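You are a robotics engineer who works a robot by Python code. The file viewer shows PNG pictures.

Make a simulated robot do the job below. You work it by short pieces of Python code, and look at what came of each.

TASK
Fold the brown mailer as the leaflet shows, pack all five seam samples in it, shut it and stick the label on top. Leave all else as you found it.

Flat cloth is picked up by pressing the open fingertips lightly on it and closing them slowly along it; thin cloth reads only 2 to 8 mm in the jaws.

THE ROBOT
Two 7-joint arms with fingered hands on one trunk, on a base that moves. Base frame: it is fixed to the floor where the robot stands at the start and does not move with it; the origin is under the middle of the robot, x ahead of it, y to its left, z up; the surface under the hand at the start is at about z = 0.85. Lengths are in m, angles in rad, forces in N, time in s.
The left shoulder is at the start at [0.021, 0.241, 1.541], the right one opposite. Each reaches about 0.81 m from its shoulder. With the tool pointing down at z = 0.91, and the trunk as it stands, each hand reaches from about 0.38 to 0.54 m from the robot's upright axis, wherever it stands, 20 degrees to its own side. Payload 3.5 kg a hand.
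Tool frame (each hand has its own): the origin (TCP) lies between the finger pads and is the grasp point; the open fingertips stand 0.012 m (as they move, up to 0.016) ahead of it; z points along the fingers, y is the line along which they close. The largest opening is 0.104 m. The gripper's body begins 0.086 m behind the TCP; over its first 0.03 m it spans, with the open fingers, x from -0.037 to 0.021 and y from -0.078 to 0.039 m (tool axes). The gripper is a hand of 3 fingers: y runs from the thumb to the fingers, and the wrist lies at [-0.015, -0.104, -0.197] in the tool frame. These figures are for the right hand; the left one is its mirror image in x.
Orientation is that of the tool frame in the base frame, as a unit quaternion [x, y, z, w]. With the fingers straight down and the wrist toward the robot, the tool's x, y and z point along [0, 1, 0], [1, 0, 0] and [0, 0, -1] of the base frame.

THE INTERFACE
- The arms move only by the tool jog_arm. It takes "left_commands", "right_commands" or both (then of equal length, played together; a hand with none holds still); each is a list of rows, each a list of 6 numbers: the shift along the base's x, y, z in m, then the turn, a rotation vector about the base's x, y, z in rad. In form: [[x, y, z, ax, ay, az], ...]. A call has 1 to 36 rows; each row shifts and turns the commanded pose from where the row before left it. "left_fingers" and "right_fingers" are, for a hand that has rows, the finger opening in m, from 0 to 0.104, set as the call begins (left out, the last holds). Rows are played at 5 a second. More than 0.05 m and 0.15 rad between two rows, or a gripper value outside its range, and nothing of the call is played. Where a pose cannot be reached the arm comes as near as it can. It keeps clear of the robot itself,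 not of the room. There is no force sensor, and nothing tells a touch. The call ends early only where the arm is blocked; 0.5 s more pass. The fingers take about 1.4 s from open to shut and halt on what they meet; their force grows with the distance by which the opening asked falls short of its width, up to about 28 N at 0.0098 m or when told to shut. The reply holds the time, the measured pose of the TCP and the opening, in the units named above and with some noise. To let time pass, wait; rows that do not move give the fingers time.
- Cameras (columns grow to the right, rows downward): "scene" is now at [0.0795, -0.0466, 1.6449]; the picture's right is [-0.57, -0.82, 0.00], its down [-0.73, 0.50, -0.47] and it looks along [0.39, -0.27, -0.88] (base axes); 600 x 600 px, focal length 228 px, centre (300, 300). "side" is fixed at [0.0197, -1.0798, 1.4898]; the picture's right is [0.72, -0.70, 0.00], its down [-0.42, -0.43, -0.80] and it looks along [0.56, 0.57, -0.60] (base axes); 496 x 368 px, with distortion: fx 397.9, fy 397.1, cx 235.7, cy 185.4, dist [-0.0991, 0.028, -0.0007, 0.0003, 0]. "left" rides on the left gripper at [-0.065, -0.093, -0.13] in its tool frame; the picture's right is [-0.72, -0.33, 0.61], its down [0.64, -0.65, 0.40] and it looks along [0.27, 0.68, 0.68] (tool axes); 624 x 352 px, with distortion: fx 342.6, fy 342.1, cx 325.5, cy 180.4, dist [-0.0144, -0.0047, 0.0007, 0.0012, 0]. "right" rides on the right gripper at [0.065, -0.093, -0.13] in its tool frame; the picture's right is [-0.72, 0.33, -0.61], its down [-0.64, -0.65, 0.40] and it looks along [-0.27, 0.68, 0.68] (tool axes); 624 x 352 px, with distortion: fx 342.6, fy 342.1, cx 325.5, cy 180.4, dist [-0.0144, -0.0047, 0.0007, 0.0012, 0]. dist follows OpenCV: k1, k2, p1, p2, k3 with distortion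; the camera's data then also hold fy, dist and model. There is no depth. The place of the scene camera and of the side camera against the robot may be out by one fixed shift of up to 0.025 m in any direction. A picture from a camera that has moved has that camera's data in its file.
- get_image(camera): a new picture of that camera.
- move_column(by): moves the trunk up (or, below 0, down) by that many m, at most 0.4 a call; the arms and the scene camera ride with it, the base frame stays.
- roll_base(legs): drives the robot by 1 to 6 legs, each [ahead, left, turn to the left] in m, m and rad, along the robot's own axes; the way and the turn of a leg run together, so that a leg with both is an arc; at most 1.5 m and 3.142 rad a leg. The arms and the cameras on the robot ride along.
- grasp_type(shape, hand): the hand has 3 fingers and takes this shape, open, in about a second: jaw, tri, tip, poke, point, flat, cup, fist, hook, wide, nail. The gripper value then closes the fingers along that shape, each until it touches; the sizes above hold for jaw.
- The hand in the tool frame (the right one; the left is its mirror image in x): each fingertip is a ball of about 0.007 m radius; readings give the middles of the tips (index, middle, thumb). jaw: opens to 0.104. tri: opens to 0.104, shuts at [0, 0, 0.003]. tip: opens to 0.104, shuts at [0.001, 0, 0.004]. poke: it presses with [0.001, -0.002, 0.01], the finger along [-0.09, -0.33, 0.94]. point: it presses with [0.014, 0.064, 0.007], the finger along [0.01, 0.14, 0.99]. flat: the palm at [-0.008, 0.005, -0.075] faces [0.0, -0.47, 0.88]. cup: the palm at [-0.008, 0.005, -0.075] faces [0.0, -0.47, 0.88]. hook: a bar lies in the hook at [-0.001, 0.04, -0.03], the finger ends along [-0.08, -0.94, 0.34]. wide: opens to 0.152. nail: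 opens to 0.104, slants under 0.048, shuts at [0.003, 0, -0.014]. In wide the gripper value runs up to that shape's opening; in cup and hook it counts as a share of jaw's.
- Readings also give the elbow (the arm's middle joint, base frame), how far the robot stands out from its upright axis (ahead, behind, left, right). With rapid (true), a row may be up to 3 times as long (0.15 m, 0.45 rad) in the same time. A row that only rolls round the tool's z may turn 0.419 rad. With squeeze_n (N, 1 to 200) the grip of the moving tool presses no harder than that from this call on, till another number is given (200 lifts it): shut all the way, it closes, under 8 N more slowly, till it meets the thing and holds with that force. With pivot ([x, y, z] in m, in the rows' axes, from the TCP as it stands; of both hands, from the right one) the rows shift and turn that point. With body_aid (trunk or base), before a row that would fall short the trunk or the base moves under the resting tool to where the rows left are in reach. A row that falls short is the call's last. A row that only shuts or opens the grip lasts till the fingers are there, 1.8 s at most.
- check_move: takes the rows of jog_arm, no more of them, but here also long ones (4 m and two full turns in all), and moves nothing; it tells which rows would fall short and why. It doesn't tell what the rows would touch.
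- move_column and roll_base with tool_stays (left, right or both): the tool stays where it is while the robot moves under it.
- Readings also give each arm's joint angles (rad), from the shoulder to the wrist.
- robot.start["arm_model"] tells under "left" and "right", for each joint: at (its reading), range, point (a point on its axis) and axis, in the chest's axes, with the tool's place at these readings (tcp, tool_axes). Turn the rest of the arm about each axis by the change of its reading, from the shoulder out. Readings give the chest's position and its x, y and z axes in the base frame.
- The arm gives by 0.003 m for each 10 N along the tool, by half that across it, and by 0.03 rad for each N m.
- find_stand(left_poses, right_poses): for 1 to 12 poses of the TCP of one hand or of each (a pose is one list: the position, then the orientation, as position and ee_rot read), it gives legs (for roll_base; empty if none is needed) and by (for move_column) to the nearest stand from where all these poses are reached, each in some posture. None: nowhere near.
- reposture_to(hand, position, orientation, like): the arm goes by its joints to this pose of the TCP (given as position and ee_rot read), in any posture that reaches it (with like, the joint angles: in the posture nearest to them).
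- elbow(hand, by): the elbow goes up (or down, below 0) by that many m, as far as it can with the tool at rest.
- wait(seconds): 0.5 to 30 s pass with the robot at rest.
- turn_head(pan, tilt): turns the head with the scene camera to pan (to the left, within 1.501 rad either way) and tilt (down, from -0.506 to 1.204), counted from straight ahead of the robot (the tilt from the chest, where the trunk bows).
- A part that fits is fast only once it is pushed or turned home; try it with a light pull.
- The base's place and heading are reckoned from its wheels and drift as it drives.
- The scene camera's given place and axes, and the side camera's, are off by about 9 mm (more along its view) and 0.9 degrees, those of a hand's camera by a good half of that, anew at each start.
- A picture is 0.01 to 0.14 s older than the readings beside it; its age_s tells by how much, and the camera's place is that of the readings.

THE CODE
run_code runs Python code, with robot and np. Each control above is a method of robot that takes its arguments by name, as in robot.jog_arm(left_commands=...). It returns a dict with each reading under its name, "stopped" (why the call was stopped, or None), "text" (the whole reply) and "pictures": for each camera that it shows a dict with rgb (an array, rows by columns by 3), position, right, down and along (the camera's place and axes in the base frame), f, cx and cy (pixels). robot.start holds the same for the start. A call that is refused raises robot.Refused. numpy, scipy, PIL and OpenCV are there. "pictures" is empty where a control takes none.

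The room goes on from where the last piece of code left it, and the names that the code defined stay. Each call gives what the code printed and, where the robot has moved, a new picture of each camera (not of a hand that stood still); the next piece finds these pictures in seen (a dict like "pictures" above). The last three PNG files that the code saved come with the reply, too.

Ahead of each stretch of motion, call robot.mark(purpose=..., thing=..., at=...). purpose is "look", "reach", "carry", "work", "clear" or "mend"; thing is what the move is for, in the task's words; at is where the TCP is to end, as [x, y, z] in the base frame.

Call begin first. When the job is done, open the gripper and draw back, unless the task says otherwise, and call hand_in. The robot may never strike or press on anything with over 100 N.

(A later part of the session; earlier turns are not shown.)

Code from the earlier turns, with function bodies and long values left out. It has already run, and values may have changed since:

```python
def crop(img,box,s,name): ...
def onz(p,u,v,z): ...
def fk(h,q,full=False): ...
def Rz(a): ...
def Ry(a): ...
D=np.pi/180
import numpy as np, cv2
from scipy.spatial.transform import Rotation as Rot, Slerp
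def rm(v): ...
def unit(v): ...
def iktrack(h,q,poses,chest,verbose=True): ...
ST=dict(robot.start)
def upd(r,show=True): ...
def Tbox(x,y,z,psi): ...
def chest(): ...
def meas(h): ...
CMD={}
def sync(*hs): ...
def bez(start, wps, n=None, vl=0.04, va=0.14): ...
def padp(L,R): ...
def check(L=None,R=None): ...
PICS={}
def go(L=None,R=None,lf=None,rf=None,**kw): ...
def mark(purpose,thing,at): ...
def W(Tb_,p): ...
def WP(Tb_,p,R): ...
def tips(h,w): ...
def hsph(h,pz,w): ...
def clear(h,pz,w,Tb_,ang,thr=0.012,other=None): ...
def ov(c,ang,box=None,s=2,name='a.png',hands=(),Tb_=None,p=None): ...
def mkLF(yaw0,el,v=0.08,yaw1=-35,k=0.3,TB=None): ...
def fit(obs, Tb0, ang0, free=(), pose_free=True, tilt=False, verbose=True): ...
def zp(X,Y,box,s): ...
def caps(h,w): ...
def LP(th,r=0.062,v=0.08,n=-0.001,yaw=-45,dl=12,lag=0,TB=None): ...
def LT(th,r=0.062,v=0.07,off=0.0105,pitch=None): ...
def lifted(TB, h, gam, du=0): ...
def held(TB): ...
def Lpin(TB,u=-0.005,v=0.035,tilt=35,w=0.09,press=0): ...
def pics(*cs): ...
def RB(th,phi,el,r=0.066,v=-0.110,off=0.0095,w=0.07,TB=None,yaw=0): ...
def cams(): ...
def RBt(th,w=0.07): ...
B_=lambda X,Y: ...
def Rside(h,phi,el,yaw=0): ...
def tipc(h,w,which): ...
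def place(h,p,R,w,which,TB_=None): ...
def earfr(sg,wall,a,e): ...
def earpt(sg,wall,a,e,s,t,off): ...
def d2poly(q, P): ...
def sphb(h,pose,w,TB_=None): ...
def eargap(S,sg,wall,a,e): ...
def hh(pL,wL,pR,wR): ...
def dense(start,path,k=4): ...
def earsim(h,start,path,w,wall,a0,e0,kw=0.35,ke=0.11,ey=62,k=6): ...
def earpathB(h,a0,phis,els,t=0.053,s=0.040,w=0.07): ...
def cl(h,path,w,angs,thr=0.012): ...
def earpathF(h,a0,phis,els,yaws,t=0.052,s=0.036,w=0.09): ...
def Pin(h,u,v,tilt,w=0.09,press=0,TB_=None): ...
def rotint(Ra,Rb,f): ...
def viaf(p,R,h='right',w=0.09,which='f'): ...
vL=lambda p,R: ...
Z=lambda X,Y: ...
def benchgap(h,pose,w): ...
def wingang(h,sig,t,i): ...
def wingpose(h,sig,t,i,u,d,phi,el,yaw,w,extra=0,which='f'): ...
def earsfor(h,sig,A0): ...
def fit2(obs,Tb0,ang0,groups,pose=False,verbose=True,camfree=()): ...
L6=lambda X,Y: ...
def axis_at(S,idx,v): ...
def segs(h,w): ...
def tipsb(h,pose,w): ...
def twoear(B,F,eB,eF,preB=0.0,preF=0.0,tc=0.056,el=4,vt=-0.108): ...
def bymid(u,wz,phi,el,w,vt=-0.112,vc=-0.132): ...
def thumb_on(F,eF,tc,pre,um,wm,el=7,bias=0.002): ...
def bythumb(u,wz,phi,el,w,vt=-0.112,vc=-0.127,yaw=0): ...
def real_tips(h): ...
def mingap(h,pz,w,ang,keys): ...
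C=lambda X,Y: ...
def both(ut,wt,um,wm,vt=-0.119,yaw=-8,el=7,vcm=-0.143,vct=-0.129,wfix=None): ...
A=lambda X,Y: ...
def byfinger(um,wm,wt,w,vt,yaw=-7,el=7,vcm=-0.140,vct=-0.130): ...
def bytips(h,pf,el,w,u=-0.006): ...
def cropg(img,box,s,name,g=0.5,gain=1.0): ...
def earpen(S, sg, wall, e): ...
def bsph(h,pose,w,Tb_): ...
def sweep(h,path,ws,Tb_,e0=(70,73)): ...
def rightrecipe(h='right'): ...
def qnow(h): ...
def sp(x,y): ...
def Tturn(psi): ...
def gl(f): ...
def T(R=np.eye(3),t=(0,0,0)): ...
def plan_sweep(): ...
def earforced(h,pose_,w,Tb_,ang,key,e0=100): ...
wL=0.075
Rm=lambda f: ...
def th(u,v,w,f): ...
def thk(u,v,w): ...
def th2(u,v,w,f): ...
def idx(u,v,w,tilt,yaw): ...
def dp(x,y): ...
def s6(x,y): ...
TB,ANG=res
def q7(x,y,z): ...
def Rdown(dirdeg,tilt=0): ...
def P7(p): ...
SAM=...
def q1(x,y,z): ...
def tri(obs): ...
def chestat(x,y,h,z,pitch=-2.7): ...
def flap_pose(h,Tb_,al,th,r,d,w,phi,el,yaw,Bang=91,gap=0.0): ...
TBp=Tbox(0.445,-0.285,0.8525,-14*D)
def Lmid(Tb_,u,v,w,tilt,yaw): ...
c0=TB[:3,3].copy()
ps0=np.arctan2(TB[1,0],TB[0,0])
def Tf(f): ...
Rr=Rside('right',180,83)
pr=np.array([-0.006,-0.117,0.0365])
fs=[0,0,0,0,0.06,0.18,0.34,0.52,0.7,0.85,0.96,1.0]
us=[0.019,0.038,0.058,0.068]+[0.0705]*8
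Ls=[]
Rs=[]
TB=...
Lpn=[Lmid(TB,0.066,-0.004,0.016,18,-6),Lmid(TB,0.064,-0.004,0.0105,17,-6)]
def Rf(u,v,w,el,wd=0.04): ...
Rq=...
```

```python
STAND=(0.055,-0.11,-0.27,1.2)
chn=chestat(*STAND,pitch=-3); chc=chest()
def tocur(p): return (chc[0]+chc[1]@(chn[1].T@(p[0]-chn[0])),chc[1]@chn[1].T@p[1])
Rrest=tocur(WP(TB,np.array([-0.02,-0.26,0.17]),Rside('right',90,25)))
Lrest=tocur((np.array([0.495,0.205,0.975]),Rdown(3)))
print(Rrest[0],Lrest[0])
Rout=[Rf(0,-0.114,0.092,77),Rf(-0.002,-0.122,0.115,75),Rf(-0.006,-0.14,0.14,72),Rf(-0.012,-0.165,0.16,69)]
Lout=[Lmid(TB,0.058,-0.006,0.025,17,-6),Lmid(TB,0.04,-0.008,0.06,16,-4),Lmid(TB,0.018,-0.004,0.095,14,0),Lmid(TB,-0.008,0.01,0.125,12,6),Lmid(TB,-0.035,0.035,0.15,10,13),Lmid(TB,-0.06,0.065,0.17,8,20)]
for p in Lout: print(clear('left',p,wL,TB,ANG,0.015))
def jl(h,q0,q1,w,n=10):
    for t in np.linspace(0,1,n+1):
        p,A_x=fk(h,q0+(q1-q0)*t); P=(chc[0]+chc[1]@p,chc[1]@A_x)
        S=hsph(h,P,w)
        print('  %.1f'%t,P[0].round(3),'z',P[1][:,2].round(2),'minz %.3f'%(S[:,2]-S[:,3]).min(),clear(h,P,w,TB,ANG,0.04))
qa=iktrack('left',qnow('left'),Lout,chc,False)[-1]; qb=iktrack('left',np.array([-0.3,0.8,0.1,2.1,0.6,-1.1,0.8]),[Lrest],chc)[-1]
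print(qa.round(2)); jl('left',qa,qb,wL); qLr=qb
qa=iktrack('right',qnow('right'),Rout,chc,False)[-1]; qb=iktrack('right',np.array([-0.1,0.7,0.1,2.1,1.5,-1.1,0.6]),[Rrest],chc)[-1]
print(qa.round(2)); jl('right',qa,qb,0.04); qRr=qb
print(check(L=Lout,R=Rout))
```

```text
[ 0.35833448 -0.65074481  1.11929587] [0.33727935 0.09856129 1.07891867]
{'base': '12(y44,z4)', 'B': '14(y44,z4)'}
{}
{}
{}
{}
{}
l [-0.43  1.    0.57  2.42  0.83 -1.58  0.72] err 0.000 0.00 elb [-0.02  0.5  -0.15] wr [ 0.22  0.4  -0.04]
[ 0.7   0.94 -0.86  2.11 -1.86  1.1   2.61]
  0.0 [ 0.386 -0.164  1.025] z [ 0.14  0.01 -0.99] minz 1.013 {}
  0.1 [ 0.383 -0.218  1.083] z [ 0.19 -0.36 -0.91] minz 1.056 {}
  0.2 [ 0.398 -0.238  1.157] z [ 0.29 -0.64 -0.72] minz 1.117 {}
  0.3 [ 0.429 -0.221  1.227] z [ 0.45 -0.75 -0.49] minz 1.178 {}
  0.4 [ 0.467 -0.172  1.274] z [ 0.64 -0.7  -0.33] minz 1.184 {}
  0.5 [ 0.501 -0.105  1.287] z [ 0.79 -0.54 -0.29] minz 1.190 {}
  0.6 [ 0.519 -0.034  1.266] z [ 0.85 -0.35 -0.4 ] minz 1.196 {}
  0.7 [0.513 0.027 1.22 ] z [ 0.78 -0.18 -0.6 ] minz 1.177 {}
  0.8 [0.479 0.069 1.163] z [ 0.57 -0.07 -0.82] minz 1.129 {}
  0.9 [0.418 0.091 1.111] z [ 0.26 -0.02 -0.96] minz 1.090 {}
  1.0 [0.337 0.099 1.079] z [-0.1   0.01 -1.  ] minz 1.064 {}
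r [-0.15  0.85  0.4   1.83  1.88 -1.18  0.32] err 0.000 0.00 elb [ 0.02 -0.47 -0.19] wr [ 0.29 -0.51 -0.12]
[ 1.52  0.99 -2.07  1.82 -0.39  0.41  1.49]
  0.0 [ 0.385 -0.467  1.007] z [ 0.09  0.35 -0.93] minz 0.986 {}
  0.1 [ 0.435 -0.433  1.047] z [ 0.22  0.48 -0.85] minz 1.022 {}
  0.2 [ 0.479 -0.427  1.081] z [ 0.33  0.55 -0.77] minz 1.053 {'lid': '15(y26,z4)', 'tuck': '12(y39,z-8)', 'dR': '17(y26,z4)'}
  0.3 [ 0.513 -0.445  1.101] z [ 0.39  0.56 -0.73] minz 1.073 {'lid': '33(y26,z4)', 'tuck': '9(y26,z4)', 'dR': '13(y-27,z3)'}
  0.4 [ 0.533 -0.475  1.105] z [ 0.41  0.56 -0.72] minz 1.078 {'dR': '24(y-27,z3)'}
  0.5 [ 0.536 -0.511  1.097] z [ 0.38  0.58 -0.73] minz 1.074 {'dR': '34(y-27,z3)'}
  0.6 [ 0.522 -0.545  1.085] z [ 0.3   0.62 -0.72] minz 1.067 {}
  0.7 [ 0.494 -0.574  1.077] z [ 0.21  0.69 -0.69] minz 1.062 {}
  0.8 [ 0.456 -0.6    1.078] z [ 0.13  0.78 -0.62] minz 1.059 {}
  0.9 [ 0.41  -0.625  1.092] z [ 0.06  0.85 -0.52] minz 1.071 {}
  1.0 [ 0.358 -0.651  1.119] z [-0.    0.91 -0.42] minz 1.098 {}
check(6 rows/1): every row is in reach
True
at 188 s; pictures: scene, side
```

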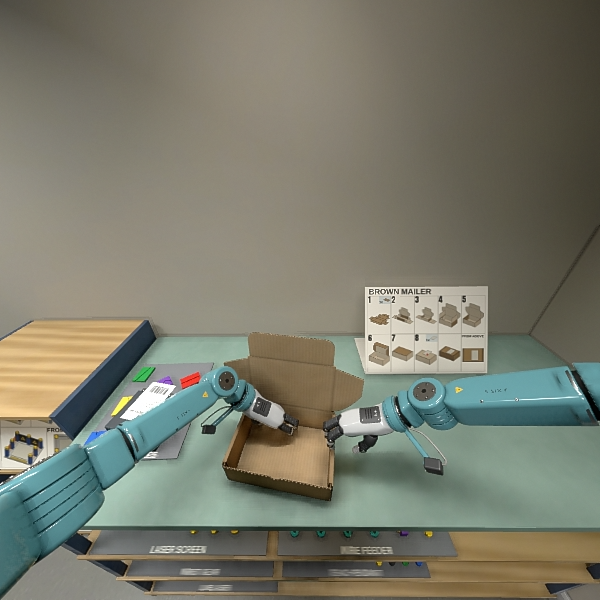

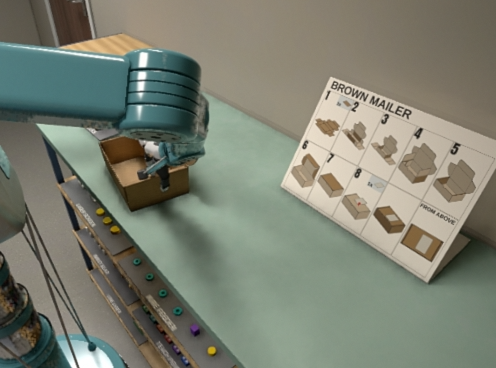

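```python
Rrest=tocur(WP(TB,np.array([-0.03,-0.25,0.16]),Rside('right',135,50)))
print(Rrest[0])
Rout=[Rf(0,-0.114,0.092,77),Rf(-0.002,-0.122,0.118,75)]
Rout+=bez(Rout[-1],[Rf(-0.008,-0.14,0.17,72),Rrest],vl=0.045,va=0.13)
Lend=(np.array([0.335,-0.03,1.07]),Rdown(-72))
Lo=Lout[:3]+bez(Lout[2],[Lout[4],Lend],vl=0.045,va=0.13)
for p in Lo: print(p[0].round(3),clear('left',p,wL,TB,ANG,0.015))
for p in Rout: print(p[0].round(3),clear('right',p,0.04,TB,ANG,0.015))
ok=check(L=Lo,R=Rout)
qa=iktrack('left',qnow('left'),Lo,chc,False)[-1]; print(qa.round(2)); jl('left',qa,qLr,wL)
```

```text
[ 0.34785583 -0.64024346  1.11035586]
[ 0.504 -0.259  0.878] {'base': '12(y44,z4)', 'B': '14(y44,z4)'}
[ 0.485 -0.257  0.913] {}
[ 0.461 -0.247  0.949] {}
[ 0.439 -0.223  0.972] {}
[ 0.419 -0.194  0.992] {}
[ 0.401 -0.163  1.01 ] {}
[ 0.383 -0.131  1.026] {}
[ 0.366 -0.098  1.042] {}
[ 0.35  -0.064  1.056] {}
[ 0.335 -0.03   1.07 ] {}
[ 0.408 -0.421  0.942] {'sR': '6(y26,z4)', 'tR': '4(y26,z4)', 'iR': '4(y26,z4)'}
[ 0.405 -0.429  0.967] {}
[ 0.396 -0.453  1.   ] {}
[ 0.387 -0.484  1.025] {}
[ 0.378 -0.516  1.046] {}
[ 0.37  -0.548  1.064] {}
[ 0.363 -0.579  1.08 ] {}
[ 0.355 -0.61   1.096] {}
[ 0.348 -0.64   1.11 ] {}
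check(10 rows/1): every row is in reach
[ 0.26  1.55 -0.45  2.22 -1.32  0.85  2.44]
  0.0 [ 0.335 -0.03   1.07 ] z [-0.  0. -1.] minz 1.059 {}
  0.1 [ 0.365 -0.093  1.117] z [ 0.17 -0.3  -0.94] minz 1.092 {}
  0.2 [ 0.4   -0.126  1.175] z [ 0.35 -0.5  -0.79] minz 1.138 {}
  0.3 [ 0.437 -0.126  1.228] z [ 0.52 -0.57 -0.63] minz 1.183 {}
  0.4 [ 0.472 -0.099  1.263] z [ 0.68 -0.52 -0.51] minz 1.214 {}
  0.5 [ 0.498 -0.053  1.271] z [ 0.78 -0.39 -0.49] minz 1.222 {}
  0.6 [ 0.508 -0.001  1.253] z [ 0.79 -0.23 -0.57] minz 1.207 {}
  0.7 [0.498 0.045 1.212] z [ 0.69 -0.09 -0.72] minz 1.172 {}
  0.8 [0.464 0.077 1.162] z [ 0.49 -0.01 -0.87] minz 1.130 {}
  0.9 [0.409 0.094 1.114] z [ 0.21  0.01 -0.98] minz 1.094 {}
  1.0 [0.337 0.099 1.079] z [-0.1   0.01 -1.  ] minz 1.064 {}
at 188 s; pictures: scene, side
```

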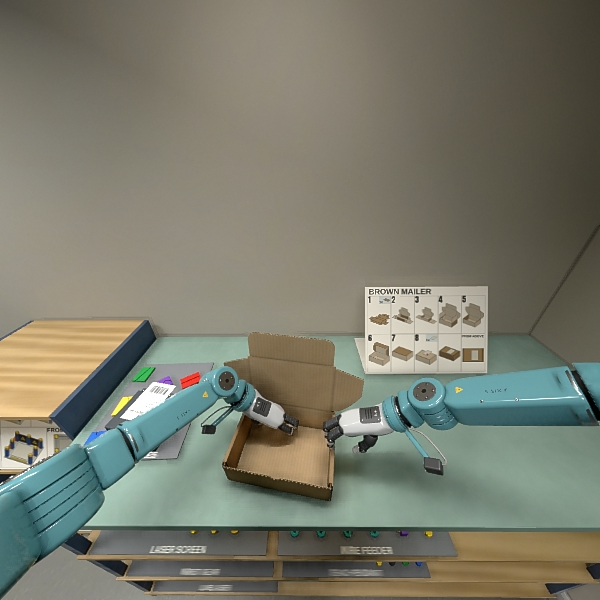

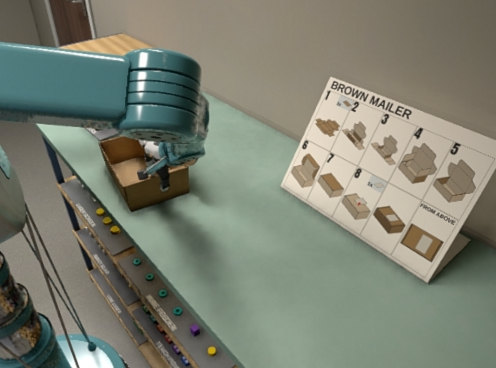

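```python
def dev(h,q0,q1):
    P=np.array([fk(h,q0+(q1-q0)*t)[0] for t in np.linspace(0,1,21)]); d=unit(P[-1]-P[0])
    s=np.clip((P-P[0])@d,0,np.linalg.norm(P[-1]-P[0])); return np.linalg.norm(P-P[0]-s[:,None]*d,axis=1).max(),np.linalg.norm(np.diff(P,axis=0),axis=1).sum()
for pos in [(0.42,-0.07,1.11),(0.45,-0.03,1.12)]:
  for dr,pit,ti in [(-60,30,15),(-45,40,10),(-40,50,0),(-60,40,25)]:
    R=Rdown(dr,0); R=rm(R[:,0]*(-pit)*D)@R; R=rm(R[:,1]*(-ti)*D)@R
    Le=(np.array(pos),R); Lo=Lout[:3]+bez(Lout[2],[Lout[4],Le],vl=0.045,va=0.13)
    qa=iktrack('left',qnow('left'),Lo,chc,False)[-1]
    print(pos,dr,pit,ti,R[:,2].round(2),qa.round(2),np.round(dev('left',qa,qLr),3),len(Lo),[clear('left',p,wL,TB,ANG,0.02) for p in Lo[2:] if clear('left',p,wL,TB,ANG,0.02)])
```

```text
(0.42, -0.07, 1.11) -60 30 15 [ 0.02 -0.55 -0.84] [ 0.34  1.24 -0.42  1.82 -0.8   0.88  2.1 ] [0.193 0.538] 11 []
(0.42, -0.07, 1.11) -45 40 10 [ 0.32 -0.57 -0.75] [-0.31  1.27  0.04  2.07 -0.63  0.39  1.86] [0.152 0.407] 13 []
(0.42, -0.07, 1.11) -40 50 0 [ 0.59 -0.49 -0.64] [-0.47  0.99  0.17  2.2  -0.84  0.2   1.75] [0.138 0.37 ] 14 []
(0.42, -0.07, 1.11) -60 40 25 [-0.07 -0.72 -0.69] [ 0.38  1.12 -0.47  1.6  -0.58  1.1   1.91] [0.193 0.52 ] 12 []
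(0.45, -0.03, 1.12) -60 30 15 [ 0.02 -0.55 -0.84] [ 0.48  1.2  -0.46  1.61 -0.78  1.05  2.06] [0.179 0.542] 11 []
(0.45, -0.03, 1.12) -45 40 10 [ 0.32 -0.57 -0.75] [-0.17  1.3  -0.03  1.89 -0.51  0.53  1.79] [0.138 0.398] 13 []
(0.45, -0.03, 1.12) -40 50 0 [ 0.59 -0.49 -0.64] [-0.41  1.06  0.2   2.05 -0.59  0.3   1.6 ] [0.128 0.349] 14 []
(0.45, -0.03, 1.12) -60 40 25 [-0.07 -0.72 -0.69] [ 0.54  1.08 -0.5   1.36 -0.59  1.28  1.91] [0.182 0.529] 12 []
at 188 s; pictures: none, as the robot has not moved
```

```python
R=Rdown(-45,0); R=rm(R[:,0]*(-40)*D)@R; R=rm(R[:,1]*(-10)*D)@R
Le=(np.array([0.43,-0.04,1.11]),R); Lo=Lout[:3]+bez(Lout[2],[Lout[4],Le],vl=0.045,va=0.14)
if check(L=Lo,R=Rout):
    mark('clear','brown mailer',Le[0])
    ok=go(L=Lo,R=Rout)
    qa=qnow('left'); print(np.round(dev('left',qa,qLr),3)); chc=chest(); jl('left',qa,qLr,wL)
```

```text
check(12 rows/1): every row is in reach
 l P [ 0.4306 -0.0394  1.1077] err mm [ 0.6  0.6 -2.3] rot [ 0.002 -0.004  0.002] w 0.0769 q [-0.39  1.44  0.01  1.97 -0.08  0.44  1.38] 
    tips [[-0.0058, 0.0451, 0.0053], [0.0111, 0.0442, 0.0034], [0.0, -0.0463, 0.0029]]
 r P [ 0.3488 -0.6421  1.1114] err mm [ 0.9 -1.9  1. ] rot [-0.006  0.001  0.003] w 0.0401 q [ 1.8   1.53 -2.16  1.75 -0.24  0.85  1.96] 
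    tips [[0.0064, 0.0271, 0.0046], [-0.0117, 0.0285, 0.0038], [0.0, -0.0283, 0.0028]]
 t 191.3 chest z 1.3357 stopped None {"left joints allow a turn about the tool's z of": [4.887, -4.014], "right joints allow a turn about the tool's z of": [0.524, -5.585]}
[0.111 0.319]
  0.0 [ 0.429 -0.04   1.108] z [ 0.33 -0.57 -0.76] minz 1.069 {}
  0.1 [ 0.461 -0.028  1.124] z [ 0.46 -0.51 -0.73] minz 1.084 {}
  0.2 [ 0.484 -0.009  1.136] z [ 0.54 -0.42 -0.72] minz 1.095 {}
  0.3 [0.497 0.013 1.141] z [ 0.59 -0.33 -0.74] minz 1.101 {}
  0.4 [0.5   0.035 1.14 ] z [ 0.59 -0.24 -0.77] minz 1.102 {}
  0.5 [0.493 0.056 1.134] z [ 0.54 -0.16 -0.82] minz 1.099 {}
  0.6 [0.477 0.073 1.123] z [ 0.46 -0.09 -0.88] minz 1.092 {}
  0.7 [0.452 0.086 1.111] z [ 0.35 -0.05 -0.93] minz 1.085 {}
  0.8 [0.42  0.094 1.098] z [ 0.22 -0.02 -0.98] minz 1.078 {}
  0.9 [0.381 0.098 1.087] z [ 0.06 -0.01 -1.  ] minz 1.074 {}
  1.0 [0.338 0.099 1.08 ] z [-0.1   0.01 -1.  ] minz 1.064 {}
at 191 s; pictures: scene, right, left, side
```

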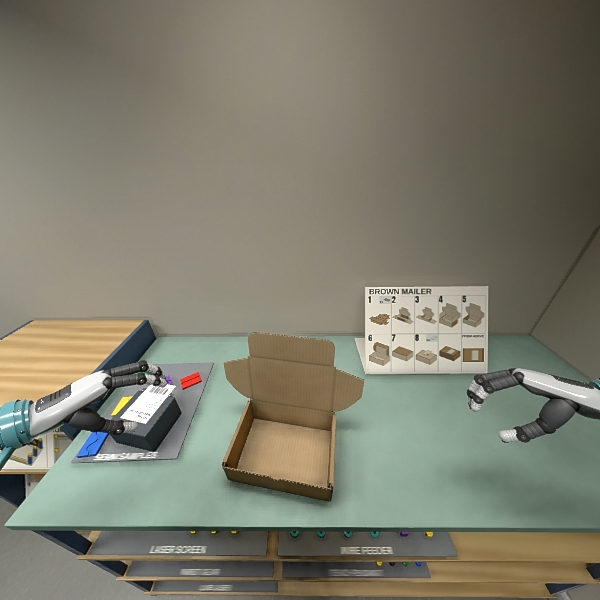

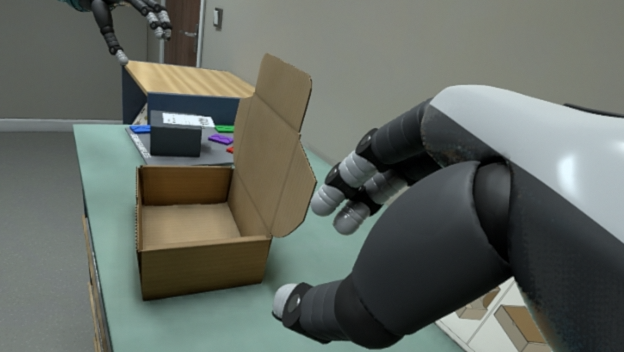

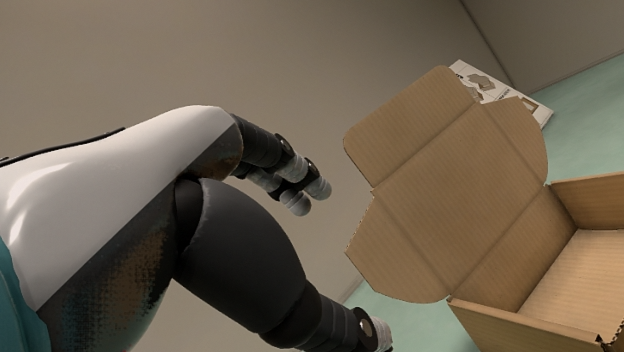

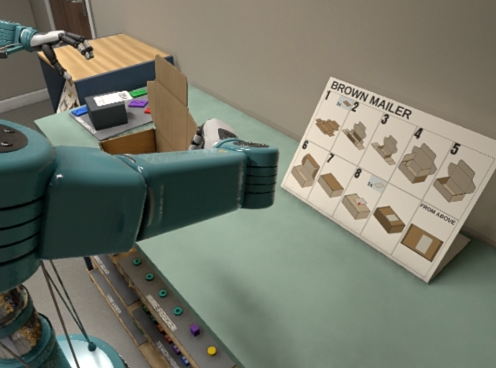

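```python
pics('scene','left','right','side'); KEEP1=[dict(c) for c in cams()]
tgt=np.array([0.495,0.205,0.975])
mark('reach','blue seam sample',tgt)
r=robot.reposture_to(hand='left',position=[float(x) for x in Lrest[0]],orientation=[float(x) for x in Rot.from_matrix(Lrest[1]).as_quat()],like=[float(x) for x in qLr]); upd(r,False)
print(r['stopped'],ST['left_joint angles'],ST['left_position'],ST['clock'])
if not r['stopped']:
    r=robot.roll_base(legs=[[0.0286,0.197,-0.197]]); upd(r,False)
    print(r['stopped'],ST['robot x, y, heading'],ST['clock'],[l for l in r['text'].split('\n') if not l.startswith(('left_','right_'))])
sync()
```

```text
None [-0.419, 0.984, 0.567, 2.428, 0.819, -1.588, 0.717] [0.3371, 0.0978, 1.0783] 194.2
None [0.056, -0.1086, -0.259] 196.1 ['clock: 196.1', 'trunk travel left (down, up): [-0.43, 0.324]', 'robot x, y, heading: [0.056, -0.1086, -0.259]', 'stands out: [0.44, 0.24, 0.577, 0.598]', 'chest position: [0.0722, -0.1115, 1.336]', 'chest axes: [[0.9642, -0.261, -0.0472], [0.2612, 0.9653, -0.0007], [0.0457, -0.0117, 0.9989]]', 'head pan, tilt: [-0.002, 0.552]']
at 196 s; pictures: scene, right, left, side
```

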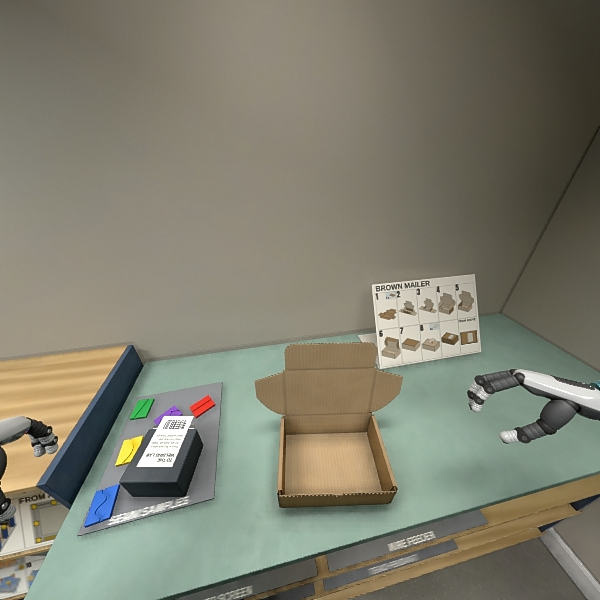

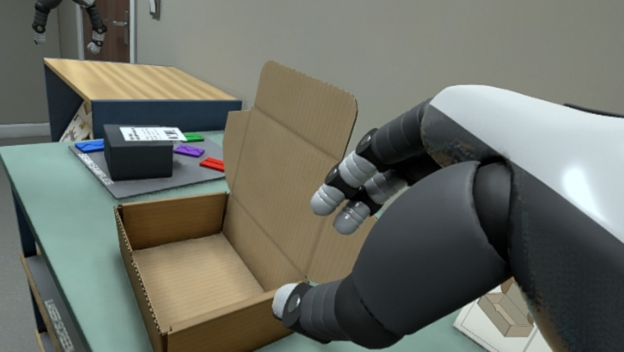

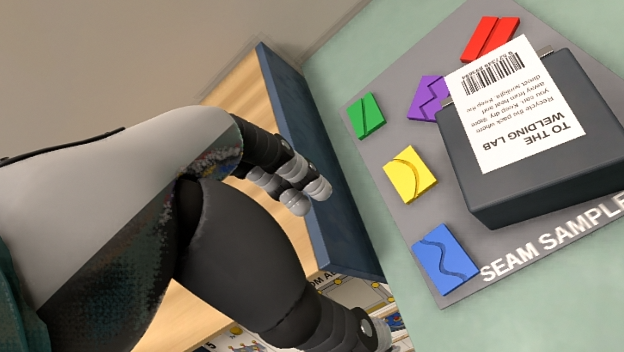

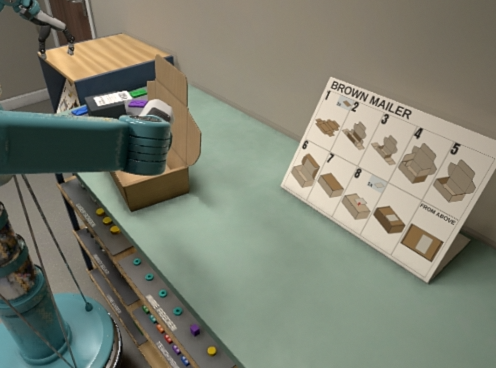

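```python
print(meas('left')[0],meas('right')[0])
def avgpics(names,n=6):
    acc={c:[] for c in names}
    for k in range(n):
        pics(*names)
        for c in names: acc[c].append(PICS[c]['rgb'].astype(float))
    for c in names: PICS[c]['rgb']=np.mean(acc[c],0).round().astype(np.uint8)
avgpics(['scene','left','right','side'])
KEEP2=[dict(c) for c in cams()]
sc,lc,rc,sd=KEEP2
crop(lc['rgb'],(330,0,624,320),4,'l.png')
crop(sc['rgb'],(70,375,240,540),7,'s.png')
crop(rc['rgb'],(60,100,260,210),6,'r.png')
```

```text
[0.4702 0.216  1.0781] [ 0.3373 -0.5136  1.1104]
at 196 s; pictures: l.png, s.png, r.png
```

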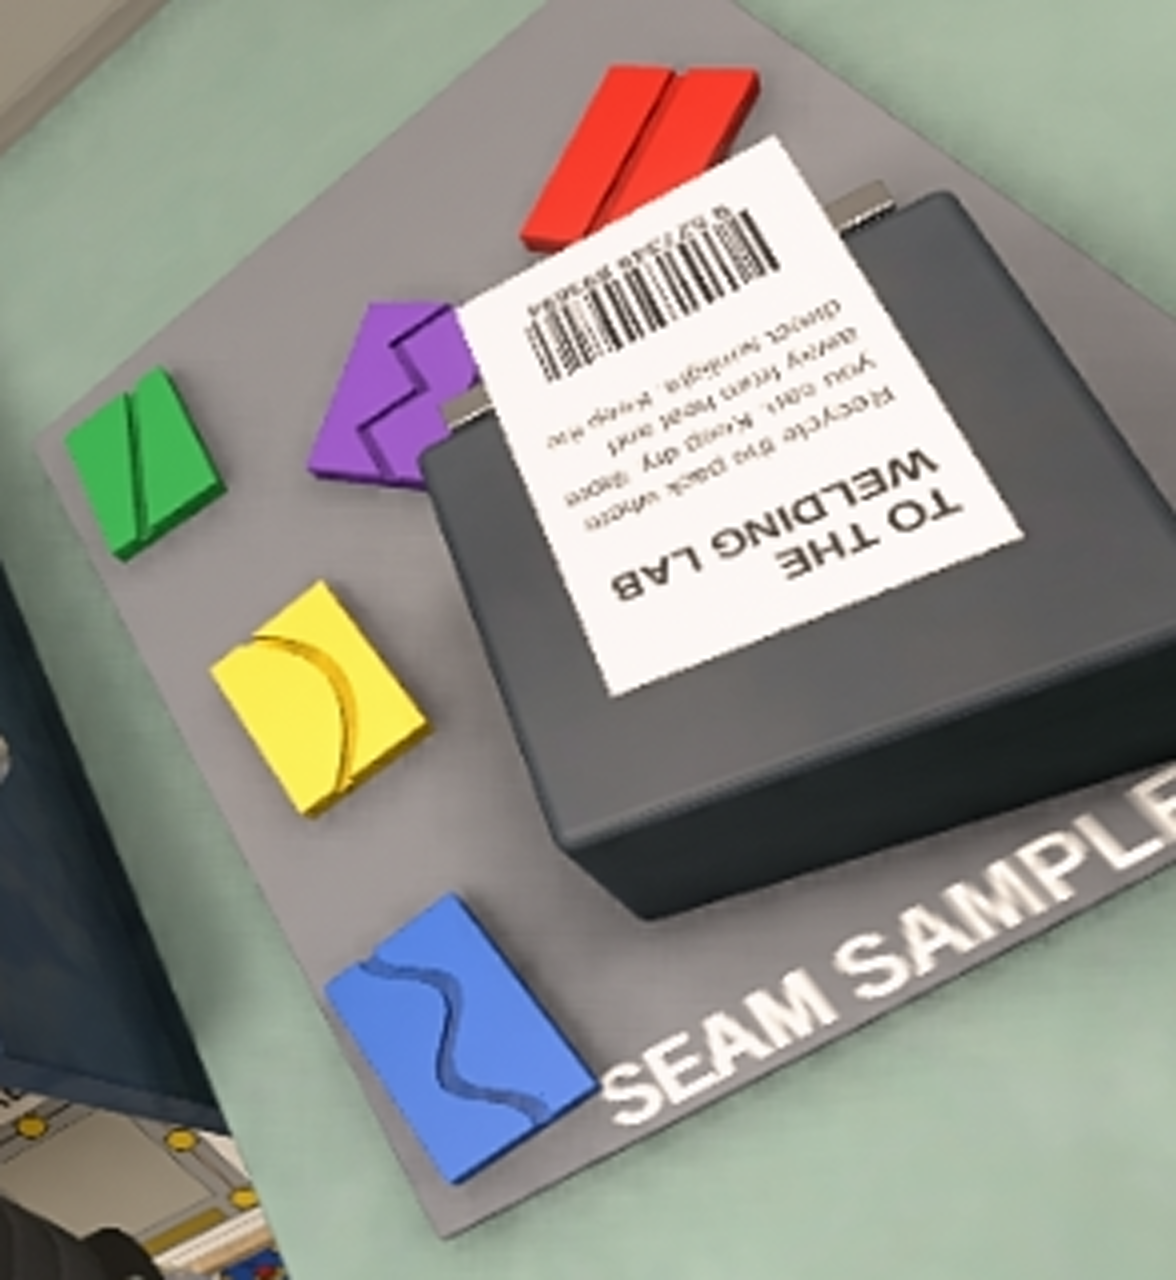

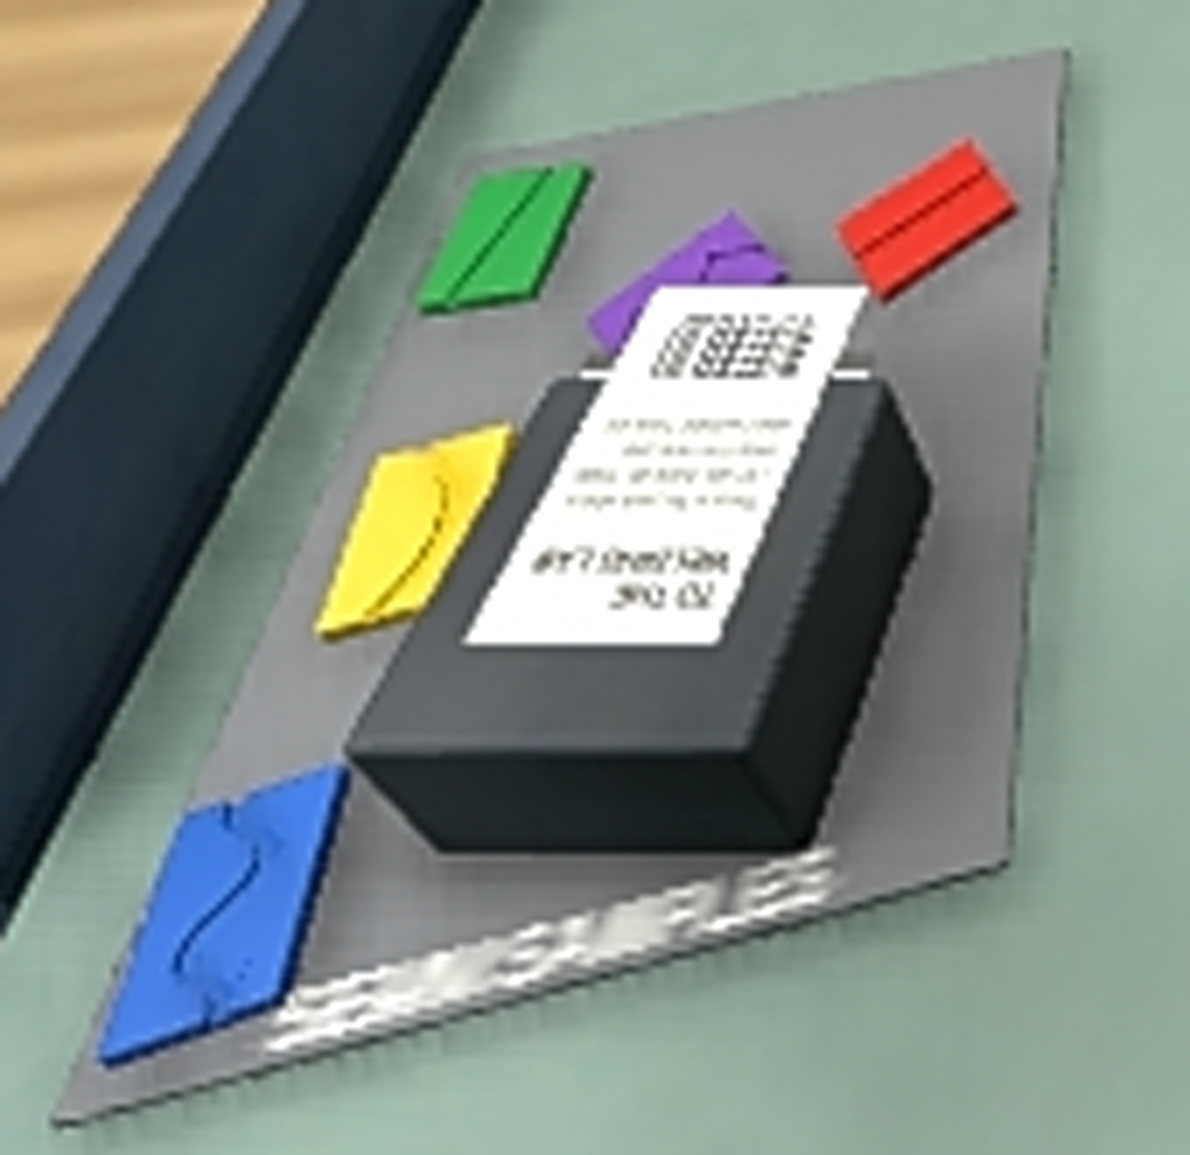

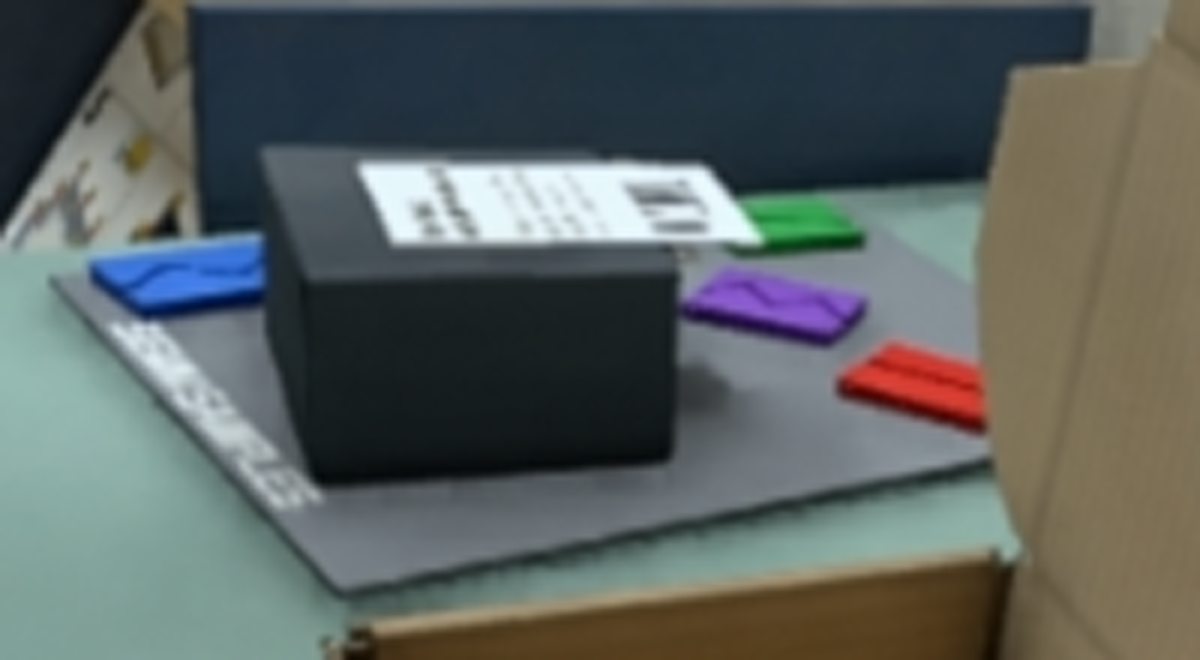

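```python
l4=lambda x,y:(lc,zp(x,y,(330,0),4)); s7=lambda x,y:(sc,zp(x,y,(70,375),7)); r6=lambda x,y:(rc,zp(x,y,(60,100),6))
PTS={'blue FR':[l4(452,891),s7(345,765)],'blue NR':[l4(599,1082),s7(280,995)],'blue NL':[l4(453,1180),s7(98,1055)],'blue FL':[l4(324,988),s7(186,812)],
'yel FR':[l4(323,580),s7(515,424)],'yel NL':[l4(303,810),s7(316,630)],'yel FL':[l4(210,668),s7(378,456)],
'gr FR':[l4(160,365),s7(588,163)],'gr NR':[l4(226,482),s7(530,292)],'gr NL':[l4(116,550),s7(417,305)],'gr FL':[l4(65,437),s7(480,170)],
'pu F':[l4(371,302),s7(733,210)],'pu L':[l4(309,467),s7(586,320)],'red a':[l4(610,66),s7(968,140)],'red b':[l4(757,70),s7(1017,203)],'red c':[l4(520,232),s7(835,228)],
'lab NL':[l4(612,697),s7(463,643),r6(358,163)],'lab NR':[l4(1025,538),s7(720,645),r6(390,243)],'lab FR':[l4(778,134),s7(868,287),r6(765,245)],'lab FL':[l4(452,305),s7(658,286),r6(705,165)],
'dis NL':[l4(563,840),s7(345,750),r6(262,148)],'dis NLb':[l4(648,920),s7(440,850)],'dis FR':[l4(950,190),s7(885,378),r6(677,268)],'dis NR':[s7(745,757),r6(303,280)],'dis NRb':[s7(808,850),r6(315,482)],'mat NL':[l4(443,1238),s7(50,1125),r6(50,278)],'mat NR':[s7(1008,863),r6(342,592)]}
XP={}
for k,o in PTS.items():
    X,e=tri(o); XP[k]=X; print(k,X.round(4),np.round(np.array(e)*1000,1))
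```

```text
blue FR [0.5379 0.1957 0.8678] [0.8 0.8]
blue NR [0.4784 0.1924 0.8682] [0.6 0.6]
blue NL [0.4751 0.2338 0.8743] [0.6 0.6]
blue FL [0.5357 0.2386 0.8699] [0. 0.]
yel FR [0.6438 0.1746 0.8672] [0.2 0.2]
yel NL [0.5805 0.2164 0.8744] [0.3 0.3]
yel FL [0.6407 0.2177 0.8728] [0.1 0.1]
gr FR [0.7588 0.1752 0.8704] [0.5 0.5]
gr NR [0.6951 0.1804 0.8738] [0.7 0.7]
gr NL [0.7023 0.2231 0.8743] [0.3 0.3]
gr FL [0.7652 0.2184 0.8716] [1. 1.]
pu F [0.7177 0.1101 0.868 ] [0.1 0.1]
pu L [0.6786 0.157  0.8712] [0. 0.]
red a [0.7251 0.0145 0.8694] [0. 0.]
red b [ 0.6883 -0.0072  0.8671] [0. 0.]
red c [0.6956 0.0661 0.8706] [0.8 0.8]
lab NL [0.5287 0.1354 0.9328] [1.6 1.8 1.8]
lab NR [0.5064 0.061  0.9329] [1.  0.1 1.1]
lab FR [0.6177 0.0289 0.9314] [1.5 1.7 1.2]
lab FL [0.6389 0.103  0.9335] [1.  1.6 1.1]
dis NL [0.5088 0.1612 0.9311] [1.  1.7 1.6]
dis NLb [0.5061 0.1609 0.8632] [0.2 0.2]
dis FR [0.579  0.0192 0.9314] [2.5 2.2 1.4]
dis NR [0.4761 0.0499 0.9287] [0.9 0.9]
dis NRb [0.4772 0.0502 0.8592] [1.2 1.2]
mat NL [0.4702 0.25   0.8547] [1.2 1.9 1.6]
mat NR [ 0.4589 -0.0099  0.8537] [1.5 1.5]
at 196 s; pictures: none, as the robot has not moved
```

```python
print(tri([l4(443,1238),s7(50,1125)]),tri([l4(35,437),s7(463,157)]),tri([l4(309,822),s7(320,641)]))
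def rect(c,z):
    X=np.array([onz(p,px[0],px[1],z) for p,px in c])[:,:2]; return X
for z in (0.863,0.869):
  for n,c in dict(blue=[l4(452,891),l4(599,1082),l4(453,1180),l4(324,988)],yellow=[l4(323,580),l4(431,719),l4(303,810),l4(210,668)],green=[l4(160,365),l4(226,482),l4(116,550),l4(65,437)]).items():
    X=rect(c,z); e=(X[0]-X[1]+X[3]-X[2])/2; f=(X[3]-X[0]+X[2]-X[1])/2
    print(z,n,X.mean(0).round(4),'L %.4f W %.4f ang %.1f %.1f'%(np.linalg.norm(e),np.linalg.norm(f),np.degrees(np.arctan2(e[1],e[0])),np.degrees(np.arctan2(f[1],f[0]))-90))
ch=(chest()[0]-[0,0,0.07],chest()[1])
q_=qnow('left')
for n,(c,d) in SAM.items(): iktrack('left',q_,[(np.r_[c,0.865],Rdown(d))],ch)
for dr in (-14,-35):
  iktrack('left',q_,[(np.array([0.46,0.0,0.97]),Rdown(dr/2)),(W(TB,[0,-0.055,0.11]),Rdown(dr)),(W(TB,[0,-0.055,0.012]),Rdown(dr))],ch)
iktrack('left',q_,[(np.array([0.6,0.1,0.97]),Rdown(-50)),(np.array([0.612,0.071,0.936]),Rdown(-106)),(W(TB,[0.045,-0.02,0.09]),Rdown(-104))],ch);
```

```text
(array([0.46748698, 0.24739676, 0.8610813 ]), [np.float64(0.000882120205210948), np.float64(0.0008821202052111599)]) (array([0.7746207 , 0.22762321, 0.87224244]), [np.float64(0.00039432021930516174), np.float64(0.00039432021930504703)]) (array([0.58104363, 0.21861467, 0.86594345]), [np.float64(2.9888658927694983e-06), np.float64(2.988865892816085e-06)])
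0.863 blue [0.5094 0.2166] L 0.0605 W 0.0440 ang 3.4 2.7
0.863 yellow [0.617  0.1969] L 0.0610 W 0.0449 ang 1.0 -1.1
0.863 green [0.7391 0.2008] L 0.0621 W 0.0447 ang -5.3 -9.6
0.869 blue [0.5075 0.2153] L 0.0595 W 0.0433 ang 3.4 2.7
0.869 yellow [0.6132 0.196 ] L 0.0599 W 0.0442 ang 1.0 -1.1
0.869 green [0.7333 0.1998] L 0.0611 W 0.0440 ang -5.3 -9.6
l [-0.38  0.75  0.22  2.08  0.44 -1.11  0.58] err 0.000 0.00 elb [-0.03  0.45 -0.21] wr [ 0.24  0.42 -0.19]
l [ 0.12  0.78 -0.09  1.71  0.48 -1.11  0.51] err 0.000 0.00 elb [ 0.07  0.45 -0.21] wr [ 0.35  0.43 -0.19]
l [ 0.66  0.64 -0.25  1.01  0.63 -0.95  0.06] err 0.000 0.00 elb [ 0.19  0.41 -0.18] wr [ 0.47  0.47 -0.18]
l [ 0.67  0.68 -0.36  1.05  1.21 -1.1  -0.83] err 0.000 0.00 elb [ 0.19  0.42 -0.17] wr [ 0.47  0.46 -0.18]
l [ 0.65  0.25 -0.38  1.25 -0.13 -1.4   1.01] err 0.000 0.00 elb [ 0.22  0.3  -0.22] wr [ 0.49  0.24 -0.18]
l [ 0.31  0.68 -0.57  2.48  0.24 -1.83  0.97] err 0.008 0.03 elb [ 0.12  0.42 -0.23] wr [ 0.24  0.21 -0.09]
l [ 0.65 -0.34 -0.97  1.5  -0.24 -1.77  0.96] err 0.000 0.00 elb [ 0.2   0.12 -0.21] wr [ 0.31 -0.11 -0.09]
l [ 0.59 -0.27 -1.08  1.31 -0.22 -1.51  1.12] err 0.000 0.00 elb [ 0.19  0.14 -0.23] wr [ 0.31 -0.11 -0.19]
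l [ 0.25  0.7  -0.47  2.49  0.35 -1.7   0.79] err 0.006 0.02 elb [ 0.1   0.43 -0.22] wr [ 0.25  0.23 -0.09]
l [ 0.69 -0.21 -0.98  1.61  0.02 -1.63  0.71] err 0.000 0.00 elb [ 0.22  0.16 -0.21] wr [ 0.32 -0.08 -0.09]
l [ 0.57 -0.17 -1.03  1.43 -0.06 -1.34  0.75] err 0.000 0.00 elb [ 0.19  0.17 -0.24] wr [ 0.32 -0.08 -0.19]
l [ 0.43  0.97 -0.28  1.79  1.21 -1.2  -0.27] err 0.000 0.00 elb [ 0.12  0.48 -0.15] wr [ 0.38  0.41 -0.08]
l [ 0.84  0.68 -0.49  1.13  1.47 -1.66 -1.44] err 0.000 0.00 elb [ 0.22  0.42 -0.14] wr [ 0.5   0.42 -0.11]
l [ 0.96 -0.02 -0.9   1.19  1.09 -1.31 -0.7 ] err 0.000 0.00 elb [ 0.28  0.21 -0.16] wr [ 0.47  0.02 -0.1 ]
at 196 s; pictures: none, as the robot has not moved
```

```python
mark('reach','blue seam sample',[0.51,0.217,0.865])
r=robot.move_column(by=-0.07); upd(r,False); sync()
print(r['stopped'],ST['chest position'],ST['chest axes'],meas('left')[0],meas('right')[0],ST['clock'])
avgpics(['scene','left','right','side'],4)
KEEP3=[dict(c) for c in cams()]
sc,lc,rc,sd=KEEP3
ov('scene',ANG,(235,320,425,520),5.5,'s.png',(),TB)
crop(lc['rgb'],(330,0,624,352),3.5,'l.png')
ov('right',ANG,None,2,'r.png',(),TB)
```

```text
None [0.0848, -0.1151, 1.2662] [[0.9618, -0.2605, -0.0838], [0.2614, 0.9652, 0.0], [0.0809, -0.0219, 0.9965]] [0.4715 0.2164 1.0111] [ 0.3374 -0.5136  1.0403] 197.5
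at 197 s; pictures: scene, right, left, side, s.png, l.png, r.png
```

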